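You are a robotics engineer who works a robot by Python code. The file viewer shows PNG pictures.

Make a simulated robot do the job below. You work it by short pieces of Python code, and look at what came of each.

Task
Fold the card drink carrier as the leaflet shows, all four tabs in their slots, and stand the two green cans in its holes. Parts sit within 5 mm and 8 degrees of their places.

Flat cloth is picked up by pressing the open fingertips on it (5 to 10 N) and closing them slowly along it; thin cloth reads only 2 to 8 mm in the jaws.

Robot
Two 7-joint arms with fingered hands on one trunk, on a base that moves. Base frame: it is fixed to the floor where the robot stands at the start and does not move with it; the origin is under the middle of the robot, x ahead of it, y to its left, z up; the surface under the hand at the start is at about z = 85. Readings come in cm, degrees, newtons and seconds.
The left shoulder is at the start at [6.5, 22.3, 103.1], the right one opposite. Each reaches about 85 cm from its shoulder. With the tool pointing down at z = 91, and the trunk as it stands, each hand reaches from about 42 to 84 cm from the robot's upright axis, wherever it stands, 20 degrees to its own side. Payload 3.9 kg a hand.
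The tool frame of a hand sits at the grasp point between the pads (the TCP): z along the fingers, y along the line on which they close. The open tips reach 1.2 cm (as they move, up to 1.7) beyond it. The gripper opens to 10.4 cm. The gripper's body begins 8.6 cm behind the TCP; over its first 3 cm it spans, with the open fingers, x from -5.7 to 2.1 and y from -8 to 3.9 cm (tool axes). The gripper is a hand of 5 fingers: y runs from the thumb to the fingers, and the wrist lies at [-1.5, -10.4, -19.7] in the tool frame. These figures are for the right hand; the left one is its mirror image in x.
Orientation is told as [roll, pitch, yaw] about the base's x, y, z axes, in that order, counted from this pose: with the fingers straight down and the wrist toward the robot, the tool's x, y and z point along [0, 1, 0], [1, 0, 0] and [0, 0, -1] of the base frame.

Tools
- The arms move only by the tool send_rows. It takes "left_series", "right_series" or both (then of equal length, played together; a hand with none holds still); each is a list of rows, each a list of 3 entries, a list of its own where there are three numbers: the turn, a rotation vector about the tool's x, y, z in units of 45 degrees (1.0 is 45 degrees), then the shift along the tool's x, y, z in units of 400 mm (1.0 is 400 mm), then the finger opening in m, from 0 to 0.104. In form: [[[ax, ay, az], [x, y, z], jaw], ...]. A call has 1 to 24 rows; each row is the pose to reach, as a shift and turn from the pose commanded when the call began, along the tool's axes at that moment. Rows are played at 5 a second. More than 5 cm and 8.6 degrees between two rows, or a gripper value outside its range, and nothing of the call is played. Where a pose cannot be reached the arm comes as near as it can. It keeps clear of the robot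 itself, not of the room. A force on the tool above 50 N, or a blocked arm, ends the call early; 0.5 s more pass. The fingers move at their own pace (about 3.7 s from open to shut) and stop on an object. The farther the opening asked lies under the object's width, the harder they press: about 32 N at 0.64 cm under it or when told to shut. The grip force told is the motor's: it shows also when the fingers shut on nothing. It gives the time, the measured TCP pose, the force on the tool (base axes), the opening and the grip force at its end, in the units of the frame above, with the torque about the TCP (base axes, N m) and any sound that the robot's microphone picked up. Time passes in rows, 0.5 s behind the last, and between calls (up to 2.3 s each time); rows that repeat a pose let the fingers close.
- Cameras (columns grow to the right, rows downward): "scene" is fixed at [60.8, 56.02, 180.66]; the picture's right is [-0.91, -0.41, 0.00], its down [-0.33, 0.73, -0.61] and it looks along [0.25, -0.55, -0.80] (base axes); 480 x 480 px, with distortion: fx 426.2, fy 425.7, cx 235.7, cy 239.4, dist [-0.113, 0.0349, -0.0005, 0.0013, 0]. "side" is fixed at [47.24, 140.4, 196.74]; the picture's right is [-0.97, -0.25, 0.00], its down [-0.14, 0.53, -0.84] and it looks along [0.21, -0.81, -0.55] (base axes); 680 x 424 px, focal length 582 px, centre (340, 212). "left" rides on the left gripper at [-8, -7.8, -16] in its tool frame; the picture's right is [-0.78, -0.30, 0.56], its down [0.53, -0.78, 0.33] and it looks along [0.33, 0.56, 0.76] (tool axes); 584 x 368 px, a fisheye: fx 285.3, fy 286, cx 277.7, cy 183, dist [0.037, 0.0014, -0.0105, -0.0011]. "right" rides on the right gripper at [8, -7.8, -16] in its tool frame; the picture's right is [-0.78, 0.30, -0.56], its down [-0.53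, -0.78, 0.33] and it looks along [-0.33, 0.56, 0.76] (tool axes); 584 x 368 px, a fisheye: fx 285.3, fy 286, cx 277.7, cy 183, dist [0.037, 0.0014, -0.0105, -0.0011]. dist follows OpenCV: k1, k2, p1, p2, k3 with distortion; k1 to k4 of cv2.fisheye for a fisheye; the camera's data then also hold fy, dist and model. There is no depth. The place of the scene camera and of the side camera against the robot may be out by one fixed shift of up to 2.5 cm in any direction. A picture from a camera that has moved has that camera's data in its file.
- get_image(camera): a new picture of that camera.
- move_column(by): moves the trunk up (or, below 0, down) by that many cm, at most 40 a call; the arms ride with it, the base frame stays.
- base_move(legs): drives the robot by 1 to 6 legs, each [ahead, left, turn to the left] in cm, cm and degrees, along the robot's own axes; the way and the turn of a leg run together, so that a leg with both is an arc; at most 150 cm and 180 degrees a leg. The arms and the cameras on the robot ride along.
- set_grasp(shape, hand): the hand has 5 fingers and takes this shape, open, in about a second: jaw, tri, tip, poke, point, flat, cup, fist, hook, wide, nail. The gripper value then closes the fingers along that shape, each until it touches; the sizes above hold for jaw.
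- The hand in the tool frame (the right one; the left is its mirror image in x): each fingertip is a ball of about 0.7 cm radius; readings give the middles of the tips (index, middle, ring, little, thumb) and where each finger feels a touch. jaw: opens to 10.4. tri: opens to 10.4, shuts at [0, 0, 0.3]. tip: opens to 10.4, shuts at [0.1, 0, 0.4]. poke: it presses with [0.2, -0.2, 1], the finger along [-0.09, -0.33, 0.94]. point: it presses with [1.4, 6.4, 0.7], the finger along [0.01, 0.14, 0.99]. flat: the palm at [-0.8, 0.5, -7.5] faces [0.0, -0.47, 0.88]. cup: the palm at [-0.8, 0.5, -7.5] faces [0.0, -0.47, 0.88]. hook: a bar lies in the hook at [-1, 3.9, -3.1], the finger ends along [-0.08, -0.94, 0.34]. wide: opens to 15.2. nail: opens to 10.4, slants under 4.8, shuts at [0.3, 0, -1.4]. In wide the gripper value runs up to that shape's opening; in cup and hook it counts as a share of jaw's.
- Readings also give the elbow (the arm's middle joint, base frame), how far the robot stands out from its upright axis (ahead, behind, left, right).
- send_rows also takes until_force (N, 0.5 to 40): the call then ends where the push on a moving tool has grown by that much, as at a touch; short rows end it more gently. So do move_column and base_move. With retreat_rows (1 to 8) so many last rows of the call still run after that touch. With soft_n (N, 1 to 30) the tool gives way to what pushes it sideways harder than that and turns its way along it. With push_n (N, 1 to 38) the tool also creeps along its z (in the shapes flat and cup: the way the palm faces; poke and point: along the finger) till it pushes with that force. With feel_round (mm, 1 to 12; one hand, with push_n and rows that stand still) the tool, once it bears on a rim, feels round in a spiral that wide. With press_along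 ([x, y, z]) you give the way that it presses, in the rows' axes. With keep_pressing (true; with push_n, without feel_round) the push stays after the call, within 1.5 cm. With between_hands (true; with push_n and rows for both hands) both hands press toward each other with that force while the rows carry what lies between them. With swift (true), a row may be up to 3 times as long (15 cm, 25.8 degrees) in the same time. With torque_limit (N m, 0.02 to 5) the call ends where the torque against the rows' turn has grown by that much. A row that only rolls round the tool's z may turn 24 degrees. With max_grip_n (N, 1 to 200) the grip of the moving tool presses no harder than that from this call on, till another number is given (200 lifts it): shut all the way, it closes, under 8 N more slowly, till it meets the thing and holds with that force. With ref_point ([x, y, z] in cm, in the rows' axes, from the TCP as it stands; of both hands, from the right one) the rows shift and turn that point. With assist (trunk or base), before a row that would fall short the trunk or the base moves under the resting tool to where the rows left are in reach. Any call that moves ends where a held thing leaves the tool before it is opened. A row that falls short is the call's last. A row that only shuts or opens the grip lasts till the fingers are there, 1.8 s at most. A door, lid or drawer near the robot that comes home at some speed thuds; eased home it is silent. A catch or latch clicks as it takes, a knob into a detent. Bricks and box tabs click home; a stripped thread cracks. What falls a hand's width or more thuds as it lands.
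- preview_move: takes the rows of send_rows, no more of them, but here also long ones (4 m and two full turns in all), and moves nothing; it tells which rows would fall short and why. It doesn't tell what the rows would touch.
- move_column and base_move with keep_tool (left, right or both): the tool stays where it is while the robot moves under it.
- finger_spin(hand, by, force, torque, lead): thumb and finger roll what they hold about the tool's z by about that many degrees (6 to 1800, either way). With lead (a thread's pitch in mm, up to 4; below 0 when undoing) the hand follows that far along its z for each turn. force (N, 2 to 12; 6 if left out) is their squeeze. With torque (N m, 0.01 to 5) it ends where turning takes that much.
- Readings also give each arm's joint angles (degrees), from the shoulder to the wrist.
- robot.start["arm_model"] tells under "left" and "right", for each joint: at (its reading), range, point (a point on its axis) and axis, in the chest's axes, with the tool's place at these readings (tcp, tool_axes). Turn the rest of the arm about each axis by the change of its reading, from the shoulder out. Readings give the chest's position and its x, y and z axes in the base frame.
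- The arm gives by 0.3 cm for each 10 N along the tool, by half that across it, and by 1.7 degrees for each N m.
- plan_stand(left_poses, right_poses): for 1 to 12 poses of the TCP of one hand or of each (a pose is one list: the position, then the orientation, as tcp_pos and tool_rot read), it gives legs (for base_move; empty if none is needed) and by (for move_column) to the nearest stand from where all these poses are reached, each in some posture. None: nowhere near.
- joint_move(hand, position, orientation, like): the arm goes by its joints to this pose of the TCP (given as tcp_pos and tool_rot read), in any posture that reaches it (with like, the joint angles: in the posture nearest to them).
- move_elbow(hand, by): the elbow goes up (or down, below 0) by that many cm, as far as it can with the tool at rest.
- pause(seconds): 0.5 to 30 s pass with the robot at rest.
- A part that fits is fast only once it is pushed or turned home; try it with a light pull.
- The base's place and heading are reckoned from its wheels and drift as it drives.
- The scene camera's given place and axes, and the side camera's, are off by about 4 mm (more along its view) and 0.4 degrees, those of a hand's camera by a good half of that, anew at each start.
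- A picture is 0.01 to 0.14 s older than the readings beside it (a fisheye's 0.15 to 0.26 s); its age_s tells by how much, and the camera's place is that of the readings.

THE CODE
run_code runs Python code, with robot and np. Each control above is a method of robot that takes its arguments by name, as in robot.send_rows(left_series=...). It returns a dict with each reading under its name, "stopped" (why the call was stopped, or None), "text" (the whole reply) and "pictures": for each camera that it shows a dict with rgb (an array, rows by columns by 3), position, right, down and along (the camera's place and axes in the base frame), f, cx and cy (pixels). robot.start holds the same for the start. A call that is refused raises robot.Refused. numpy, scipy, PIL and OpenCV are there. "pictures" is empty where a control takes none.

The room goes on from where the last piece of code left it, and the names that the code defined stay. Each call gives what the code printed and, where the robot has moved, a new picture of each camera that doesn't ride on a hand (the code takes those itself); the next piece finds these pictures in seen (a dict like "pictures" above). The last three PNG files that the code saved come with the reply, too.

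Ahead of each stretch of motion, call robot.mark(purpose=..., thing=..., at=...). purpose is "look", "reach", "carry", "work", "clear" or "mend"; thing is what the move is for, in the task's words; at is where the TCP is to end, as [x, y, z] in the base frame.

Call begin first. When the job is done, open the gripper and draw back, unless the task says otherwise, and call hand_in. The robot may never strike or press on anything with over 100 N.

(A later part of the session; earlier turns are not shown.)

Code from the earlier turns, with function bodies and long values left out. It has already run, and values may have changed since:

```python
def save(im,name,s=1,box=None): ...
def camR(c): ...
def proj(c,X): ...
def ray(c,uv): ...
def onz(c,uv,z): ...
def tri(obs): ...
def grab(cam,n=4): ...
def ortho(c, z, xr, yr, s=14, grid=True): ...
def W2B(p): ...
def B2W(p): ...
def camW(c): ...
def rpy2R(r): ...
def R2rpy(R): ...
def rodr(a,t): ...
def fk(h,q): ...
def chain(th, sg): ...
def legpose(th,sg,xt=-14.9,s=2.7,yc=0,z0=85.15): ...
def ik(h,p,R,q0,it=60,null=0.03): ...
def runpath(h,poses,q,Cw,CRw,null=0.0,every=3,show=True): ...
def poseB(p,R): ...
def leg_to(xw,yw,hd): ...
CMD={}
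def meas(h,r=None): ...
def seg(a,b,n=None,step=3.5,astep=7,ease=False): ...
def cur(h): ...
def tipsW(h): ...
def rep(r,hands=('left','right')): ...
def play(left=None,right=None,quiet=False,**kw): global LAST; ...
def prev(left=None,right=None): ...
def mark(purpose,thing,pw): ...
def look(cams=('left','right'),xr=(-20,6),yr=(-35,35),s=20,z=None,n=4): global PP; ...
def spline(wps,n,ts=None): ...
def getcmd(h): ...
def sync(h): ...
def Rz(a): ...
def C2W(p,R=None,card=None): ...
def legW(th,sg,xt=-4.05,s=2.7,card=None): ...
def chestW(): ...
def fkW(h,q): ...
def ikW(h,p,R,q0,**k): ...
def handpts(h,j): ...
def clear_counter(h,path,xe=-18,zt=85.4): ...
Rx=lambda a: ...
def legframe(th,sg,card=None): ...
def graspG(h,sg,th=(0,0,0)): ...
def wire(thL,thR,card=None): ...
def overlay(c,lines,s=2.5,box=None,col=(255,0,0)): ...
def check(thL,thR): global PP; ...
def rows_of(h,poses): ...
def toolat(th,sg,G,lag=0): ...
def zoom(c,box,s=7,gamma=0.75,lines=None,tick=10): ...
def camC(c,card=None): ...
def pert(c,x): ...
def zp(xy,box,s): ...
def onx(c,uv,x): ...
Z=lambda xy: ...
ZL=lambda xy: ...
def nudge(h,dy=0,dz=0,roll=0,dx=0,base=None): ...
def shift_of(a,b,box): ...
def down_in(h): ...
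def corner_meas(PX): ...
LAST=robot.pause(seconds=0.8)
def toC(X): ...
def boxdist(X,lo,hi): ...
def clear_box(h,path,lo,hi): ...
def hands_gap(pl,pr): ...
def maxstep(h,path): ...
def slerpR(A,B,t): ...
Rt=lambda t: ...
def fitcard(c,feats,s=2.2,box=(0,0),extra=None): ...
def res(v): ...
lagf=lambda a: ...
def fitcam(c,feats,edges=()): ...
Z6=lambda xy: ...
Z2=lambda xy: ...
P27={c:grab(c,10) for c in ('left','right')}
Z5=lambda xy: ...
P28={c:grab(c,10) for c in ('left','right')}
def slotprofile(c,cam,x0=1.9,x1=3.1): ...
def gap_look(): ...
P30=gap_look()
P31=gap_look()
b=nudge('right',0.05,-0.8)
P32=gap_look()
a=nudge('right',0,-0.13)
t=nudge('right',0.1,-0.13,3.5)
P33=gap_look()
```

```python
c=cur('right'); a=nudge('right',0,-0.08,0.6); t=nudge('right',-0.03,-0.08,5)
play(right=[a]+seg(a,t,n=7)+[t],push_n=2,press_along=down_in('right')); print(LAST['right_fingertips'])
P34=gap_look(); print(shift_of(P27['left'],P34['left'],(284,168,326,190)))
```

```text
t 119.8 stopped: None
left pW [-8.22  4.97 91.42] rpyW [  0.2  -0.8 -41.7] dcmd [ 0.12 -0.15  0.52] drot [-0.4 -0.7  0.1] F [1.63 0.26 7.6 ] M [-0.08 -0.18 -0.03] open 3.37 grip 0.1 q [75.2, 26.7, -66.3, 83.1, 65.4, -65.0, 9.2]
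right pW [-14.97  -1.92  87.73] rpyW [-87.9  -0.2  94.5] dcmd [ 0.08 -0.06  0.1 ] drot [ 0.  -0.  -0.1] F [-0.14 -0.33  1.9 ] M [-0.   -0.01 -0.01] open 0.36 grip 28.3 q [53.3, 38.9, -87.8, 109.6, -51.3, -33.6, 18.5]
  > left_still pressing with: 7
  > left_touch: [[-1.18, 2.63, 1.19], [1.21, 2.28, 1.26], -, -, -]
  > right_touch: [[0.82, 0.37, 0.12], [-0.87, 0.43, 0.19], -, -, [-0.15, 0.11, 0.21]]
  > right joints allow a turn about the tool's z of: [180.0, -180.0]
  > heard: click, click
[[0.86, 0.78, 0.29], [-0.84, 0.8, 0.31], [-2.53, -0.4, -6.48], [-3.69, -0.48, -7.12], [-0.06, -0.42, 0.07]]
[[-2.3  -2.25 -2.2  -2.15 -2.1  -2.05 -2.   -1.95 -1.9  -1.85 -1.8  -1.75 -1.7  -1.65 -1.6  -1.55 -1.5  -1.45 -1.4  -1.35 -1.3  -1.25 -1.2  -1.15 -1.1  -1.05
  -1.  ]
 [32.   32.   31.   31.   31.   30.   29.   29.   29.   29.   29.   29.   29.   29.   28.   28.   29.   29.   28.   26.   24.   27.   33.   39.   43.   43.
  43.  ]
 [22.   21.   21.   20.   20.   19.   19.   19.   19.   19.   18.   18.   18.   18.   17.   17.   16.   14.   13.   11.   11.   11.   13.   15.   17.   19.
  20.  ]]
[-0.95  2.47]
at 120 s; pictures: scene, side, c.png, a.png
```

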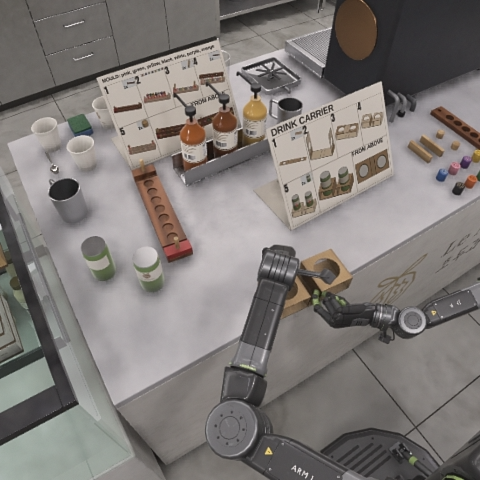

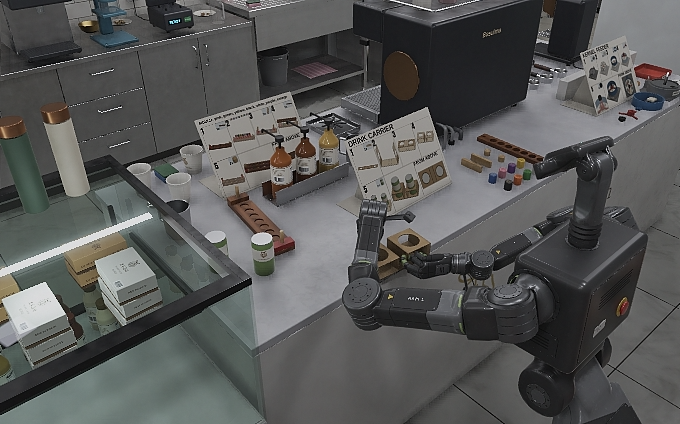

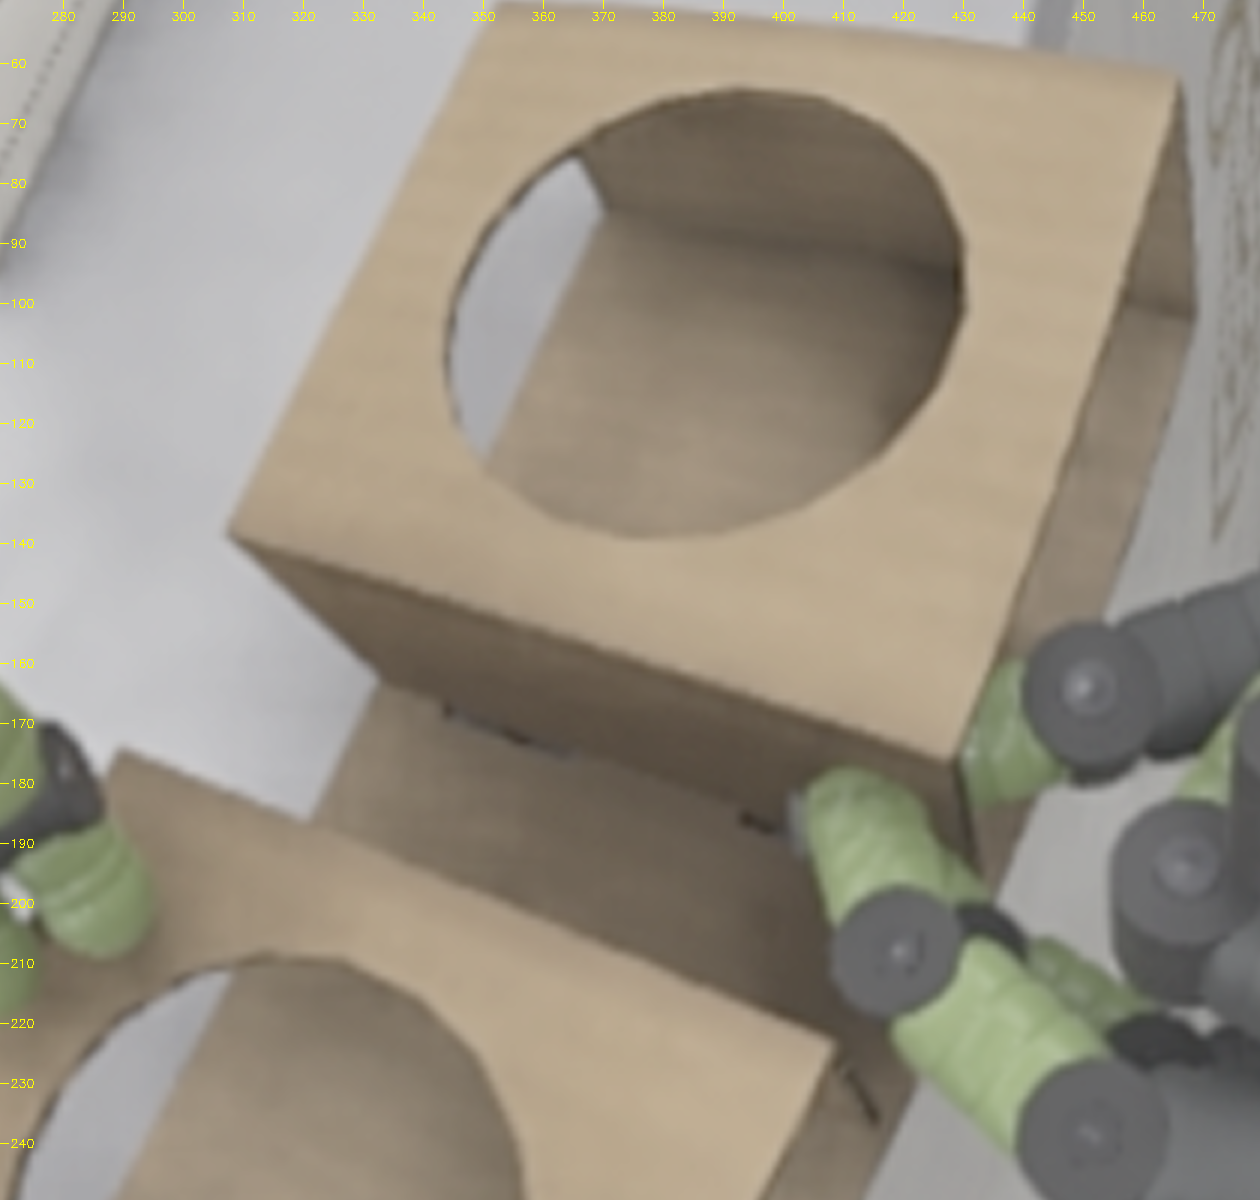

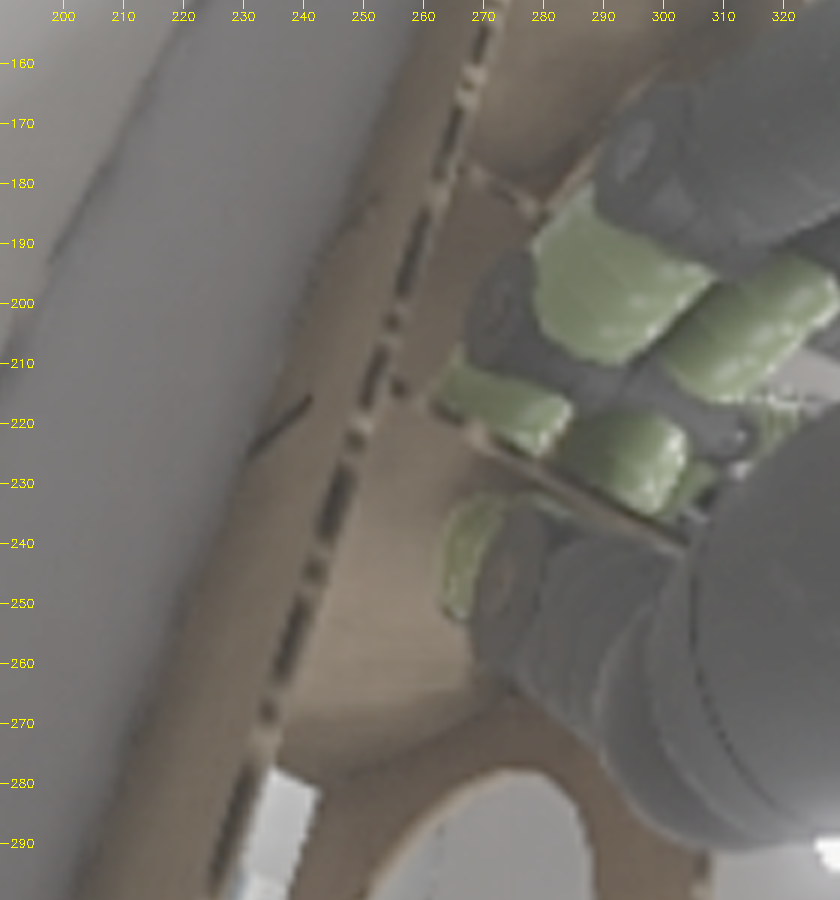

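```python
play(right=[cur('right')]*3,push_n=4,press_along=down_in('right'))
P35={c:grab(c,8) for c in ('left',)}
print('c3 shift',shift_of(P34['left'],P35['left'],(300,128,320,148)),shift_of(P34['left'],P35['left'],(284,168,326,190)))
zr=meas('right')[0][2]-0.07
cl0=cur('left'); cr0=cur('right')
mark('carry','card drink carrier',[cr0[0][0]+6.3,cr0[0][1],zr])
a=(np.array([cr0[0][0],cr0[0][1],zr]),cr0[1],0.0); b=(a[0]+[6.3,0,0],cr0[1],0.0)
prr=[a]*3+seg(a,b,n=11,ease=True)
pl=spline([cl0,(cl0[0]+[0,0,1.8],cl0[1],0.035),(cl0[0]+[5,1.5,6],cl0[1],0.06)],14,[0,3,14])
pr=prev(left=pl,right=prr)
play(left=pl,right=prr)
P36=look(cams=('left','right','scene'),xr=(-18,6))
```

```text
t 120.9 stopped: None
left pW [-8.23  4.97 91.38] rpyW [  0.1  -0.8 -41.7] dcmd [ 0.1  -0.15  0.48] drot [-0.5 -0.7  0.1] F [ 0.54 -1.33  7.4 ] M [-0.15 -0.1  -0.01] open 3.51 grip 0.0 q [75.2, 26.7, -66.3, 83.0, 65.4, -64.9, 9.1]
right pW [-15.19  -1.9   87.4 ] rpyW [-87.9  -0.2  94.6] dcmd [-0.14 -0.05  0.08] drot [ 0.  -0.1 -0. ] F [-2.19  0.2   2.4 ] M [ 0.07 -0.04  0.  ] open 0.29 grip 27.9 q [52.9, 38.8, -87.6, 109.2, -51.9, -33.4, 18.9]
  > left_mean force: [0.42, -1.75, 6.58]
  > left_still pressing with: 7
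  > left_touch: [[-1.13, 2.6, 1.28], [1.31, 2.23, 1.18], -, -, -]
  > right_mean force: [-0.69, 0.83, 0.86]
  > right_touch: [[0.7, 0.32, 0.21], [-0.75, 0.31, 0.16], -, -, [-0.19, 0.05, 0.28]]
  > right joints allow a turn about the tool's z of: [180.0, -180.0]
c3 shift [1.55 1.58] [0.66 0.28]
PREVIEW every row is in reach
left fingertips at the last pose, as now bent (base frame): [[76.7, -4.5, 96.6], [78.4, -3.9, 96.6], [79.2, -0.5, 102.6], [80.4, -0.1, 103.2], [76.5, 0.6, 96.7]]
right fingertips at the last pose, as now bent (base frame): [[68.3, -5.3, 86.6], [68.4, -5.3, 88.0], [62.0, -3.0, 90.0], [61.4, -2.8, 91.3], [67.6, -6.2, 87.5]]
t 124.2 stopped: None
left pW [-3.35  6.57 97.05] rpyW [  0.   -0.1 -41.9] dcmd [-0.02 -0.05  0.15] drot [-0.1 -0.1 -0.1] F [-0.25  0.19 -0.5 ] M [0.02 0.01 0.  ] open 5.81 grip 0.0 q [82.5, 21.5, -62.9, 67.9, 71.8, -69.5, -1.4]
right pW [-9.   -1.83 87.3 ] rpyW [-87.9  -0.2  94.6] dcmd [-0.25  0.02 -0.03] drot [ 0.  -0.1 -0. ] F [-1.59  0.73  3.7 ] M [ 0.01 -0.   -0.03] open 0.34 grip 28.1 q [55.4, 34.7, -83.8, 97.3, -55.2, -25.0, 25.8]
  > right_touch: [[0.71, 0.3, 0.25], [-0.96, 0.27, 0.24], -, -, [-0.18, 0.02, 0.17]]
  > left joints allow a turn about the tool's z of: [50.0, -120.0]
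  > right joints allow a turn about the tool's z of: [170.0, -210.0]
at 124 s; pictures: scene, side, a.png, b.png
```

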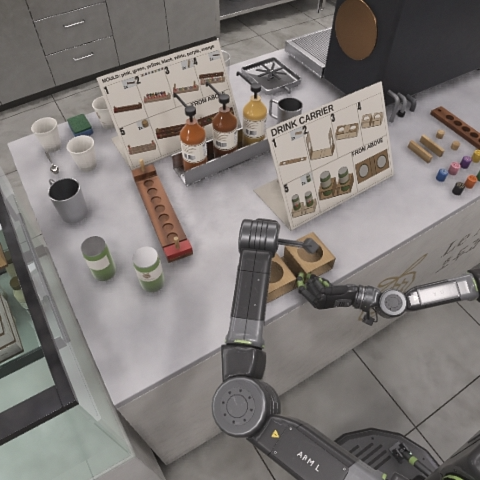

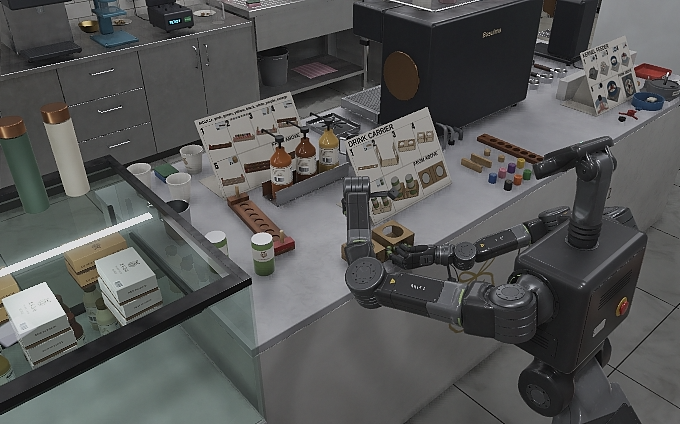

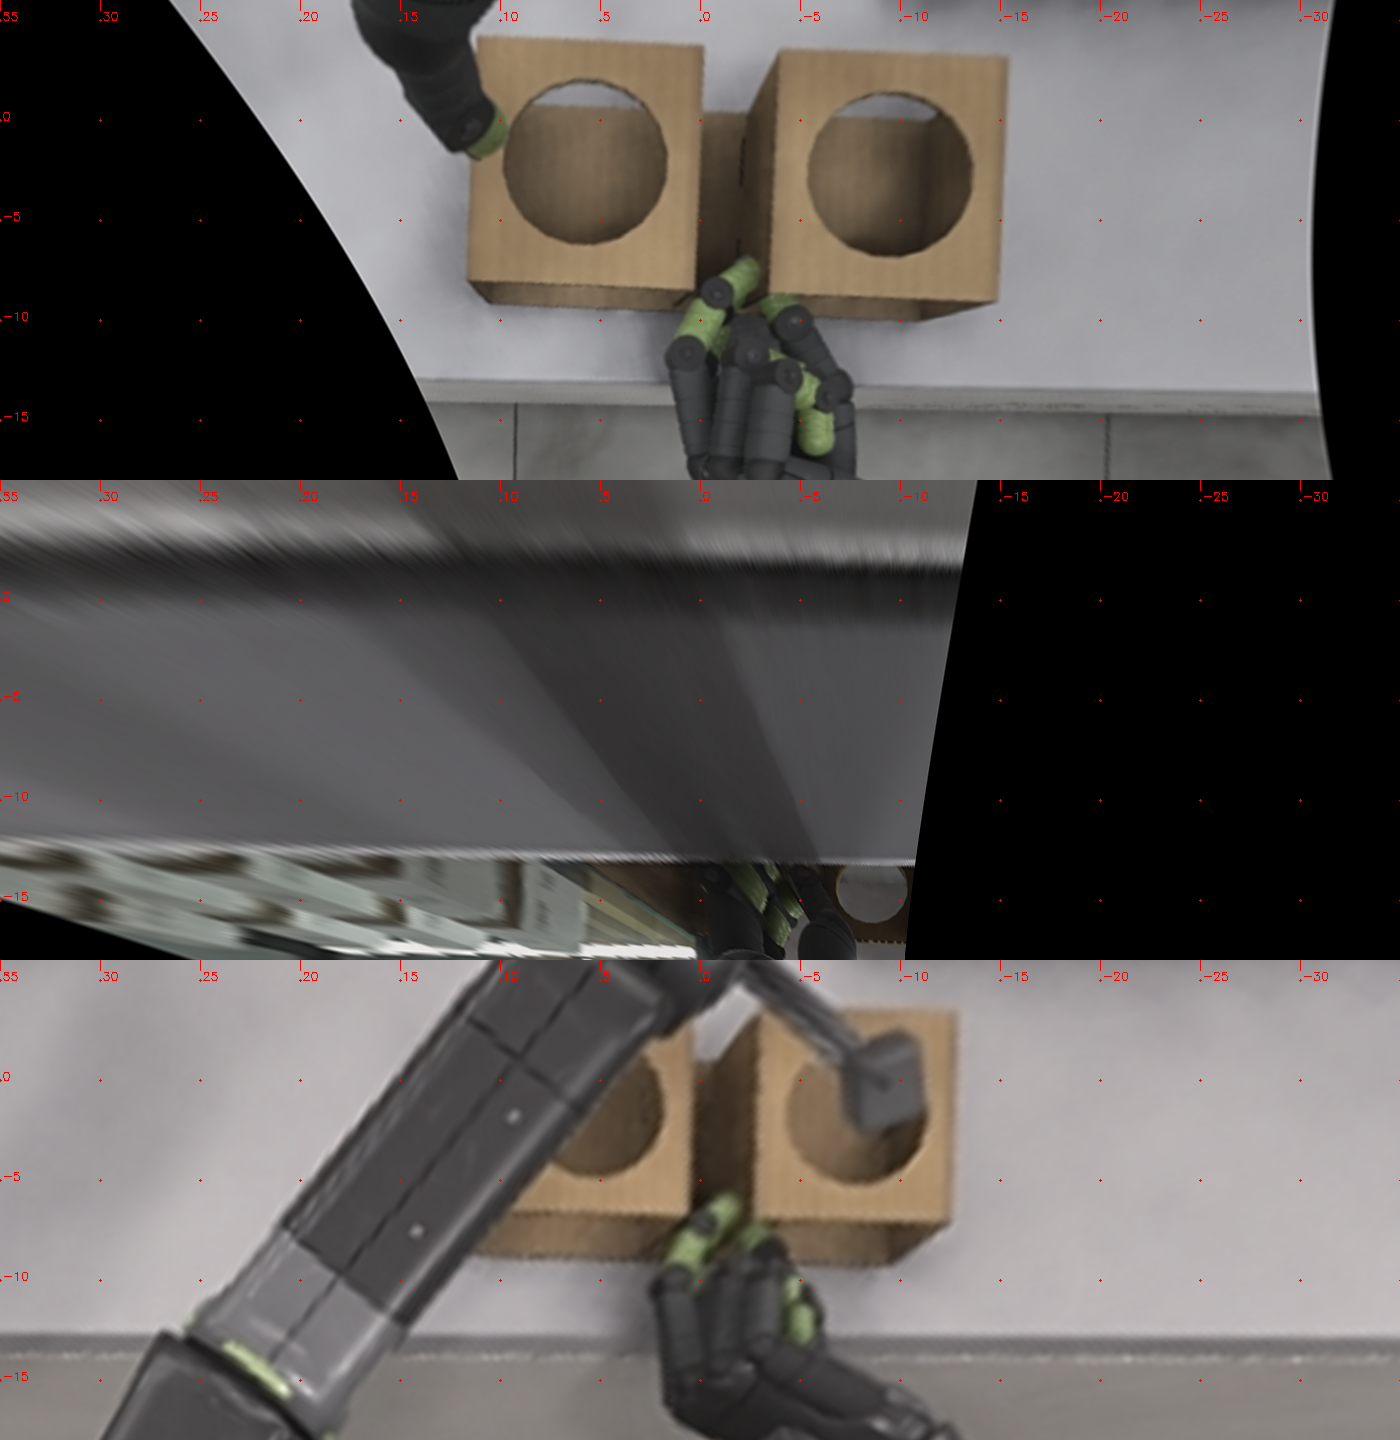

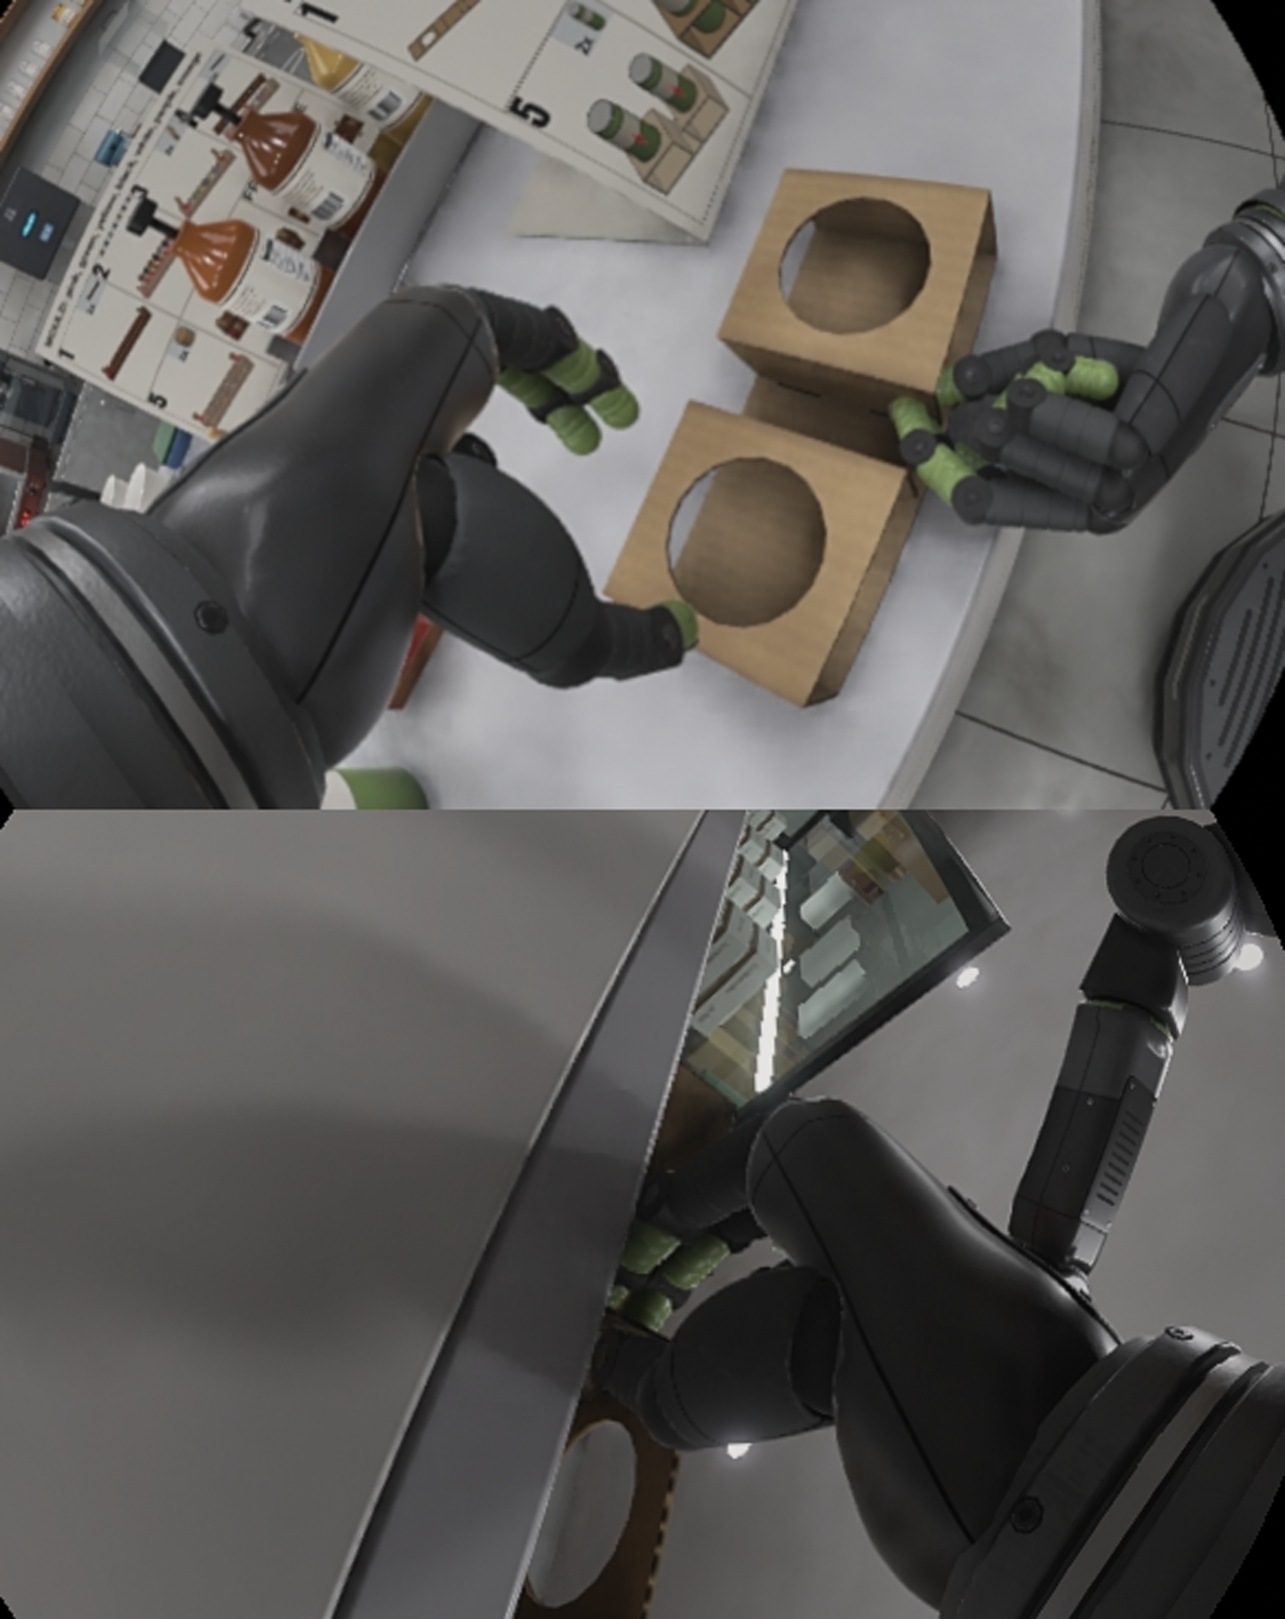

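```python
import inspect
print(cur('right'), cur('left'))
print(LAST['text'])
```

```text
(array([-8.74, -1.86, 87.33]), array([[-0.04, -0.08,  1.  ],
       [ 0.  ,  1.  ,  0.08],
       [-1.  ,  0.  , -0.04]]), np.float64(0.0)) (array([-3.33,  6.62, 96.9 ]), array([[ 0.67,  0.75,  0.  ],
       [ 0.75, -0.67,  0.  ],
       [ 0.  ,  0.  , -1.  ]]), 0.06)
clock: 124.2
left_tcp_pos: [76.92, -1.88, 97.05]
left_tool_rot: [0.0, -0.1, -76.1]
left_contact_force: [-0.1, 0.3, -0.5]
left_moment: [0.02, 0.0, 0.0]
left_opening: 5.81
left_gripper_force: 0.0
left_shape: tri
left_fingertips: [[-0.85, 3.69, 0.39], [0.8, 3.63, 0.38], [2.51, -0.66, -5.56], [3.75, -0.82, -6.22], [0.01, -3.79, 0.27]]
left_joint angles: [82.5, 21.5, -62.9, 67.9, 71.8, -69.5, -1.4]
left_elbow: [66.17, 36.3, 108.74]
right_tcp_pos: [67.53, -5.66, 87.3]
right_tool_rot: [-87.9, -0.2, 60.4]
right_contact_force: [-0.9, 1.5, 3.7]
right_moment: [0.01, -0.01, -0.03]
right_opening: 0.34
right_gripper_force: 28.1
right_shape: tri
right_fingertips: [[0.79, 0.72, 0.32], [-1.07, 0.82, 0.26], [-2.53, -0.4, -6.48], [-3.69, -0.48, -7.12], [-0.12, -0.37, 0.07]]
right_touch: [[0.71, 0.3, 0.25], [-0.96, 0.27, 0.24], -, -, [-0.18, 0.02, 0.17]]
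right_joint angles: [55.4, 34.7, -83.8, 97.3, -55.2, -25.0, 25.8]
right_elbow: [19.13, -18.63, 97.1]
left joints allow a turn about the tool's z of: [50.0, -120.0]
right joints allow a turn about the tool's z of: [170.0, -210.0]
trunk travel left (down, up): [-25.8, 13.4]
robot x, y, heading: [19.88, 28.04, -34.0]
stands out: [69.9, 39.0, 40.7, 46.1]
chest position: [19.4, 28.59, 114.27]
chest axes: [[0.8293, -0.5548, -0.0671], [0.5561, 0.8311, 0.0002], [0.0557, -0.0375, 0.9977]]
at 124 s; pictures: none, as the robot has not moved
```

```python
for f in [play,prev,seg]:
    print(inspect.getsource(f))
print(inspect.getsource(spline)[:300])
P37={c:grab(c,4) for c in ['left','right','scene','side']}
save(np.vstack([P37['left']['rgb'],P37['right']['rgb']]),'a.png',2)
save(P37['scene']['rgb'],'b.png',2.2)
save(P37['side']['rgb'],'c.png',2)
```

```text
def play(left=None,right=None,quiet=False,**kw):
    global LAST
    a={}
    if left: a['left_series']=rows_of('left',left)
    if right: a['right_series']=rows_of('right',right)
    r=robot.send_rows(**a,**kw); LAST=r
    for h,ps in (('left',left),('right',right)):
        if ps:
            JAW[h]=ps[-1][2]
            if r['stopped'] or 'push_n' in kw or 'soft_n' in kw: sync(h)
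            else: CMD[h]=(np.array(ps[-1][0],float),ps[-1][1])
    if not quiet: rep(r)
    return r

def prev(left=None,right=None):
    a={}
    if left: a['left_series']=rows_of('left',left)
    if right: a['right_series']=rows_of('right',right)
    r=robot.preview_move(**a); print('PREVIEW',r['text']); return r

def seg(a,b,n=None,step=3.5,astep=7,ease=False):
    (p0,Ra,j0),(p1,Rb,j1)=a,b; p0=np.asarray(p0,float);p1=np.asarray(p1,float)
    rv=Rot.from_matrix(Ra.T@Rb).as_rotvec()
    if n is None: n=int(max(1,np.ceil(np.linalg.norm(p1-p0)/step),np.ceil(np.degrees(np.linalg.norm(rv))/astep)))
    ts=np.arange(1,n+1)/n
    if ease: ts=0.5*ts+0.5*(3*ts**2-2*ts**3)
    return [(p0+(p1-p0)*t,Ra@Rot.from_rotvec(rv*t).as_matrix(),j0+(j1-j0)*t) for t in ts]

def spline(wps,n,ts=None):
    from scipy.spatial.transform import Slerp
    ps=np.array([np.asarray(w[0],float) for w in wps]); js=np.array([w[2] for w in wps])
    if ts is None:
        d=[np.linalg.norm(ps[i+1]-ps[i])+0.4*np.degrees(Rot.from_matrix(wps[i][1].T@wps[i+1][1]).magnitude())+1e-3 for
at 124 s; pictures: a.png, b.png, c.png
```

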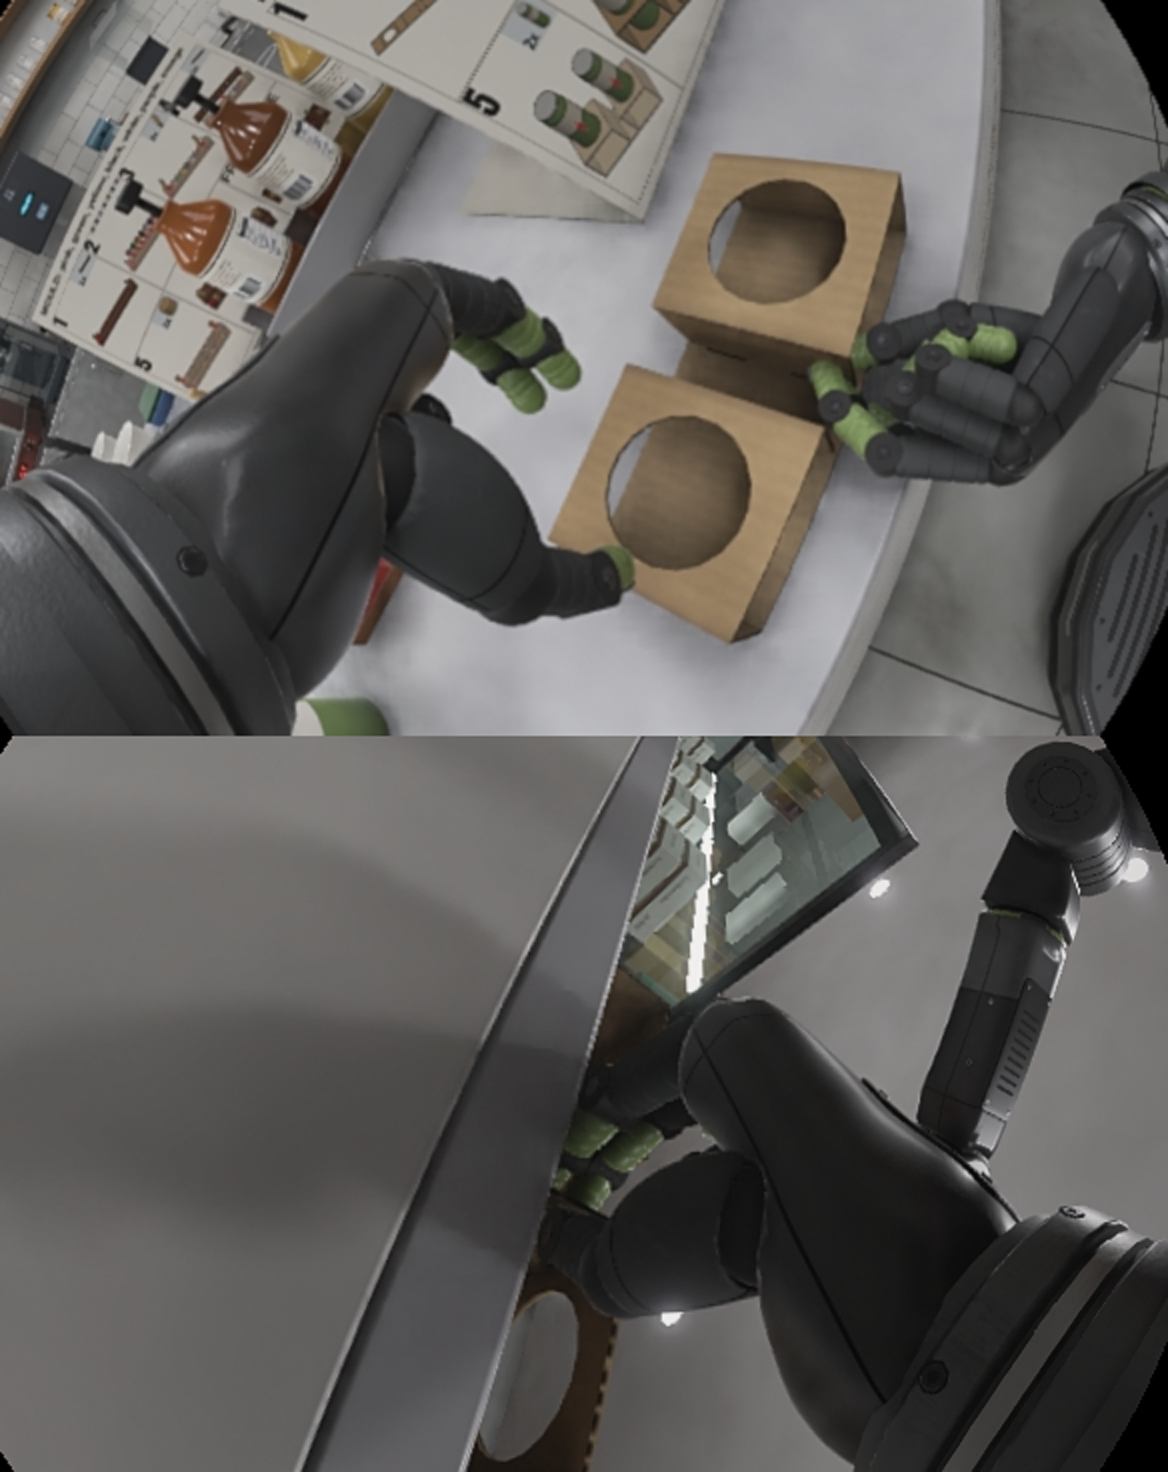

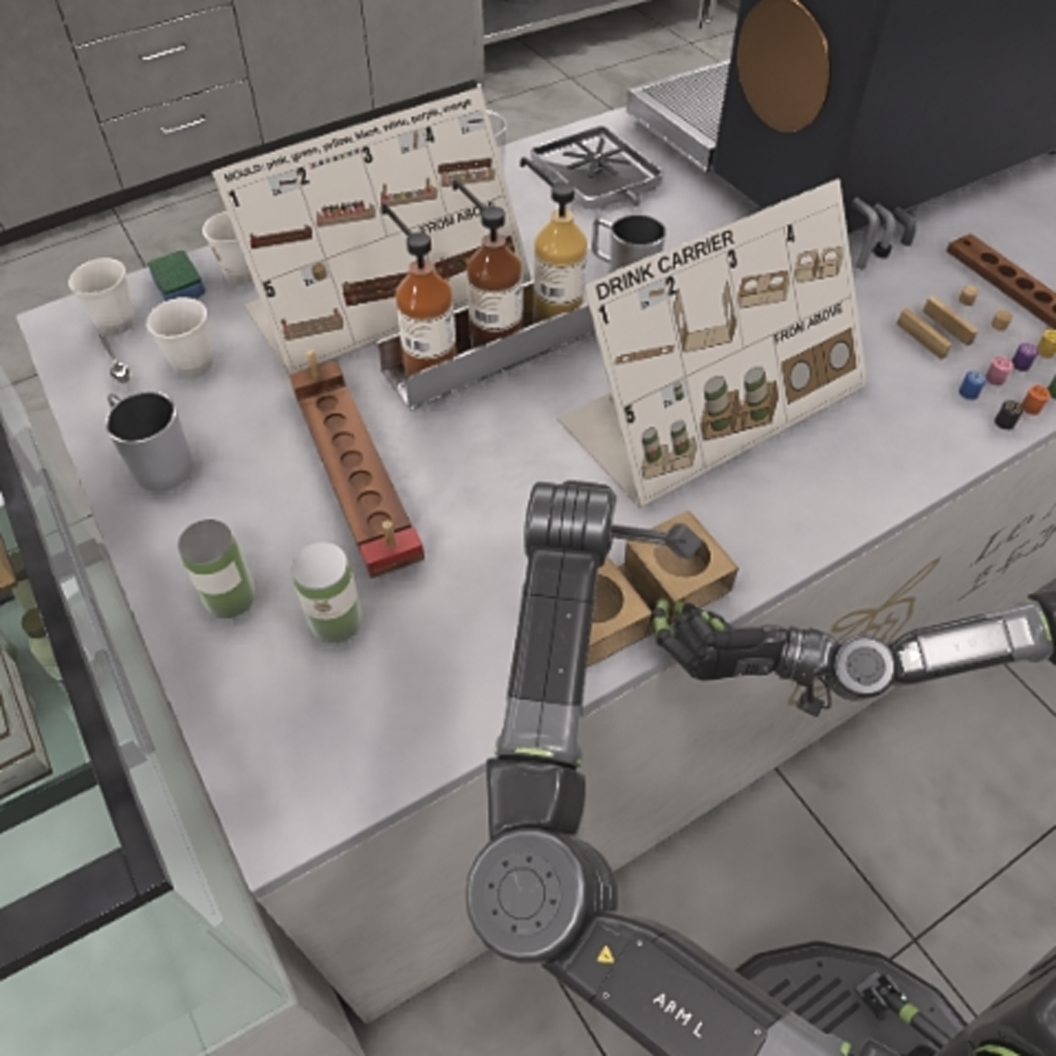

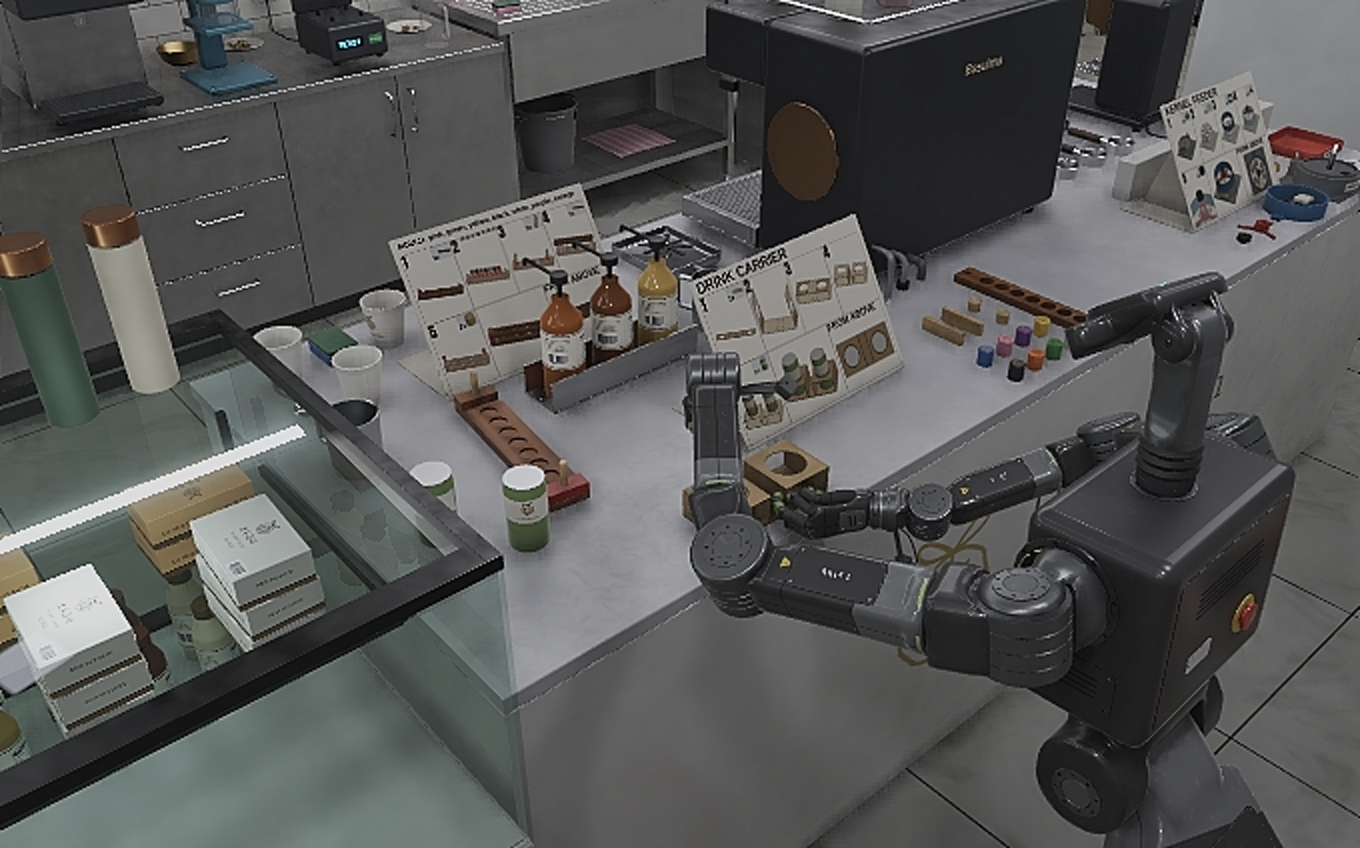

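```python
p,R,j=cur('right')
a=(p+np.array([0,-0.08,0.0]),R,0.009)
b=(p+np.array([-4.0,-0.12,0.25]),R,0.009)
mark('clear','inner flap of the drink carrier',b[0])
path=[a,a,a]+seg(a,b,6,ease=True)
r=play(right=path)
P38=look(('left',),xr=(-16,6),yr=(-16,16),s=30,z=90.25)
```

```text
t 127.7 stopped: None
left pW [-3.46  6.68 96.97] rpyW [  0.   -0.1 -41.9] dcmd [-0.13  0.05  0.07] drot [-0.1 -0.1 -0.1] F [ 0.86 -0.02 -0.1 ] M [-0.03 -0.03  0.  ] open 5.81 grip 0.0 q [82.5, 21.6, -62.9, 68.0, 71.8, -69.4, -1.3]
right pW [-12.83  -2.15  87.47] rpyW [-87.6  -0.1  94.5] dcmd [-0.09 -0.18 -0.11] drot [-0.1  0.2 -0.1] F [ 0.51 -0.74 -1.1 ] M [-0.03  0.04 -0.02] open 0.82 grip 0.1 q [53.9, 37.9, -85.9, 105.8, -51.5, -30.3, 20.0]
  > right joints allow a turn about the tool's z of: [180.0, -190.0]
at 128 s; pictures: scene, side, a.png, b.png
```

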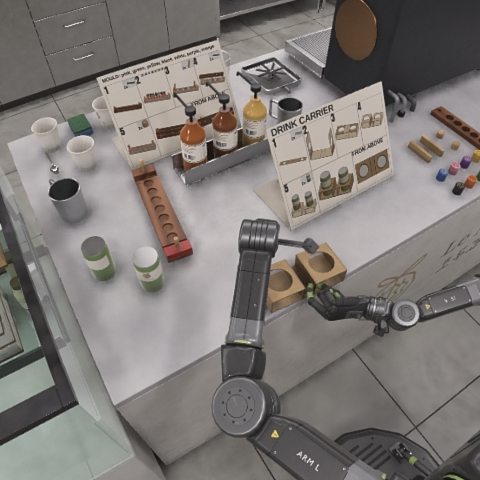

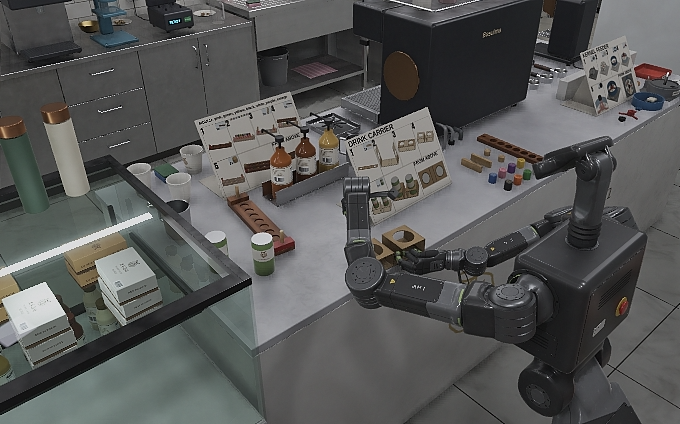

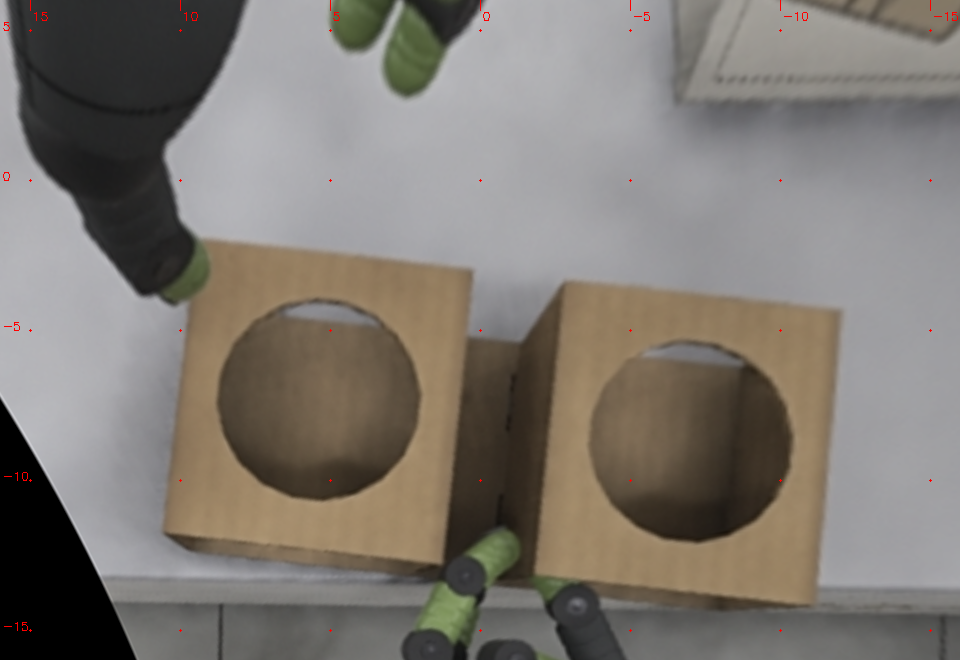

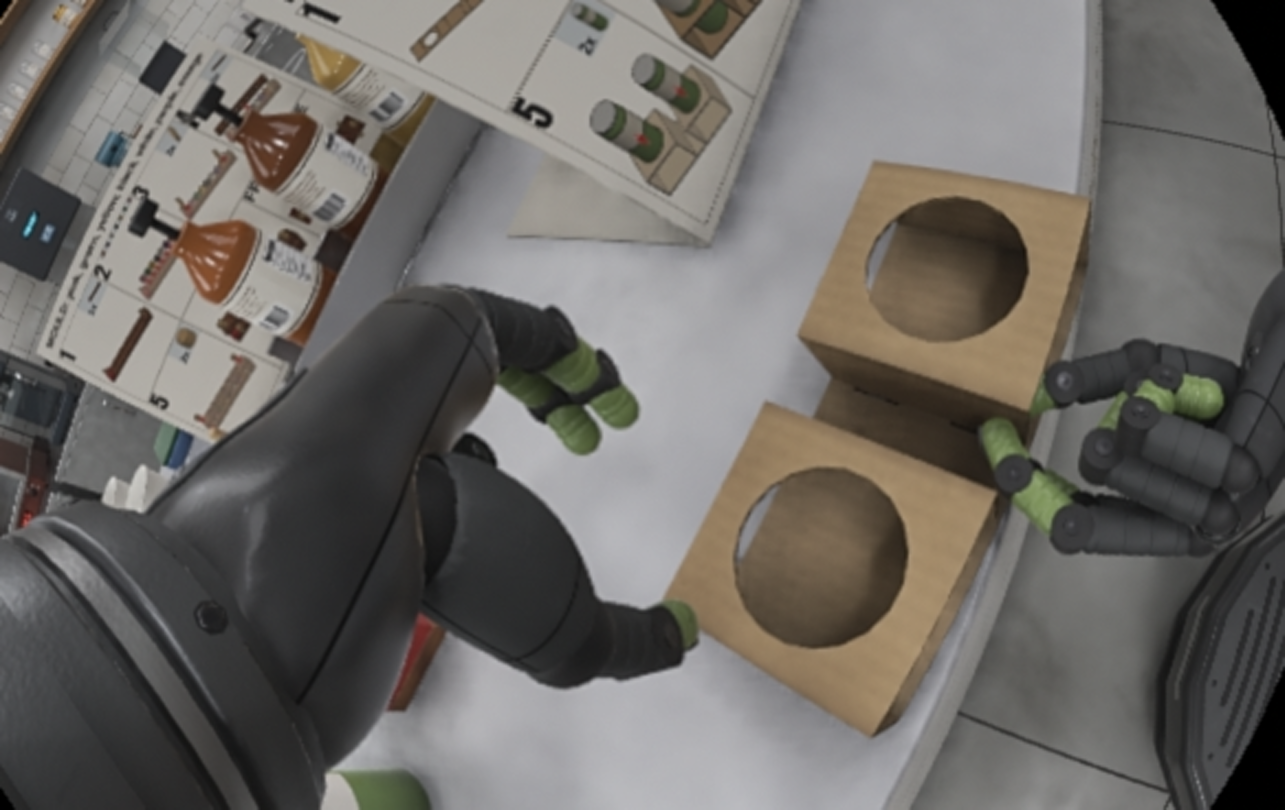

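```python
print(LAST['text'])
c=camW(P38['left'])
print(c['position'])
print(tipsW('right'))
ims=[ortho(c,z,(-19,-7),(-7,5),50) for z in (88.4,85.3)]
ims=[(255*(i/255.)**0.65).astype(np.uint8) for i in ims]
save(np.hstack(ims),'a.png')
save(zoom(P38['left'],(350,130,560,290),6,0.6),'b.png')
R38=grab('right',6)
save((255*(R38['rgb']/255.)**0.5).astype(np.uint8),'c.png',4,(180,80,460,368))
```

```text
clock: 127.7
left_tcp_pos: [76.89, -1.73, 96.97]
left_tool_rot: [0.0, -0.1, -76.1]
left_contact_force: [0.7, -0.5, -0.1]
left_moment: [-0.04, -0.01, 0.0]
left_opening: 5.81
left_gripper_force: 0.0
left_shape: tri
left_fingertips: [[-0.85, 3.69, 0.39], [0.8, 3.63, 0.38], [2.51, -0.66, -5.56], [3.75, -0.82, -6.22], [0.01, -3.79, 0.27]]
left_joint angles: [82.5, 21.6, -62.9, 68.0, 71.8, -69.4, -1.3]
left_elbow: [66.48, 36.71, 108.44]
right_tcp_pos: [64.18, -3.77, 87.47]
right_tool_rot: [-87.6, -0.1, 60.3]
right_contact_force: [0.0, -0.9, -1.1]
right_moment: [0.0, 0.05, -0.02]
right_opening: 0.82
right_gripper_force: 0.1
right_shape: tri
right_fingertips: [[0.66, 1.08, 0.28], [-1.01, 1.12, 0.26], [-2.53, -0.4, -6.48], [-3.69, -0.48, -7.12], [-0.11, -0.76, 0.3]]
right_joint angles: [53.9, 37.9, -85.9, 105.8, -51.5, -30.3, 20.0]
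right_elbow: [17.41, -19.2, 96.69]
right joints allow a turn about the tool's z of: [180.0, -190.0]
trunk travel left (down, up): [-25.8, 13.4]
robot x, y, heading: [19.88, 28.04, -34.0]
stands out: [70.0, 38.9, 40.7, 47.3]
chest position: [19.44, 28.55, 114.27]
chest axes: [[0.8292, -0.5548, -0.0676], [0.5561, 0.8311, 0.0003], [0.0561, -0.0378, 0.9977]]
[-14.45   5.84 112.88]
[[-12.66  -1.06  86.8 ]
 [-12.61  -1.01  88.47]
 [-19.15  -3.06  90.27]
 [-19.73  -3.18  91.45]
 [-12.47  -2.89  87.57]]
at 128 s; pictures: a.png, b.png, c.png
```

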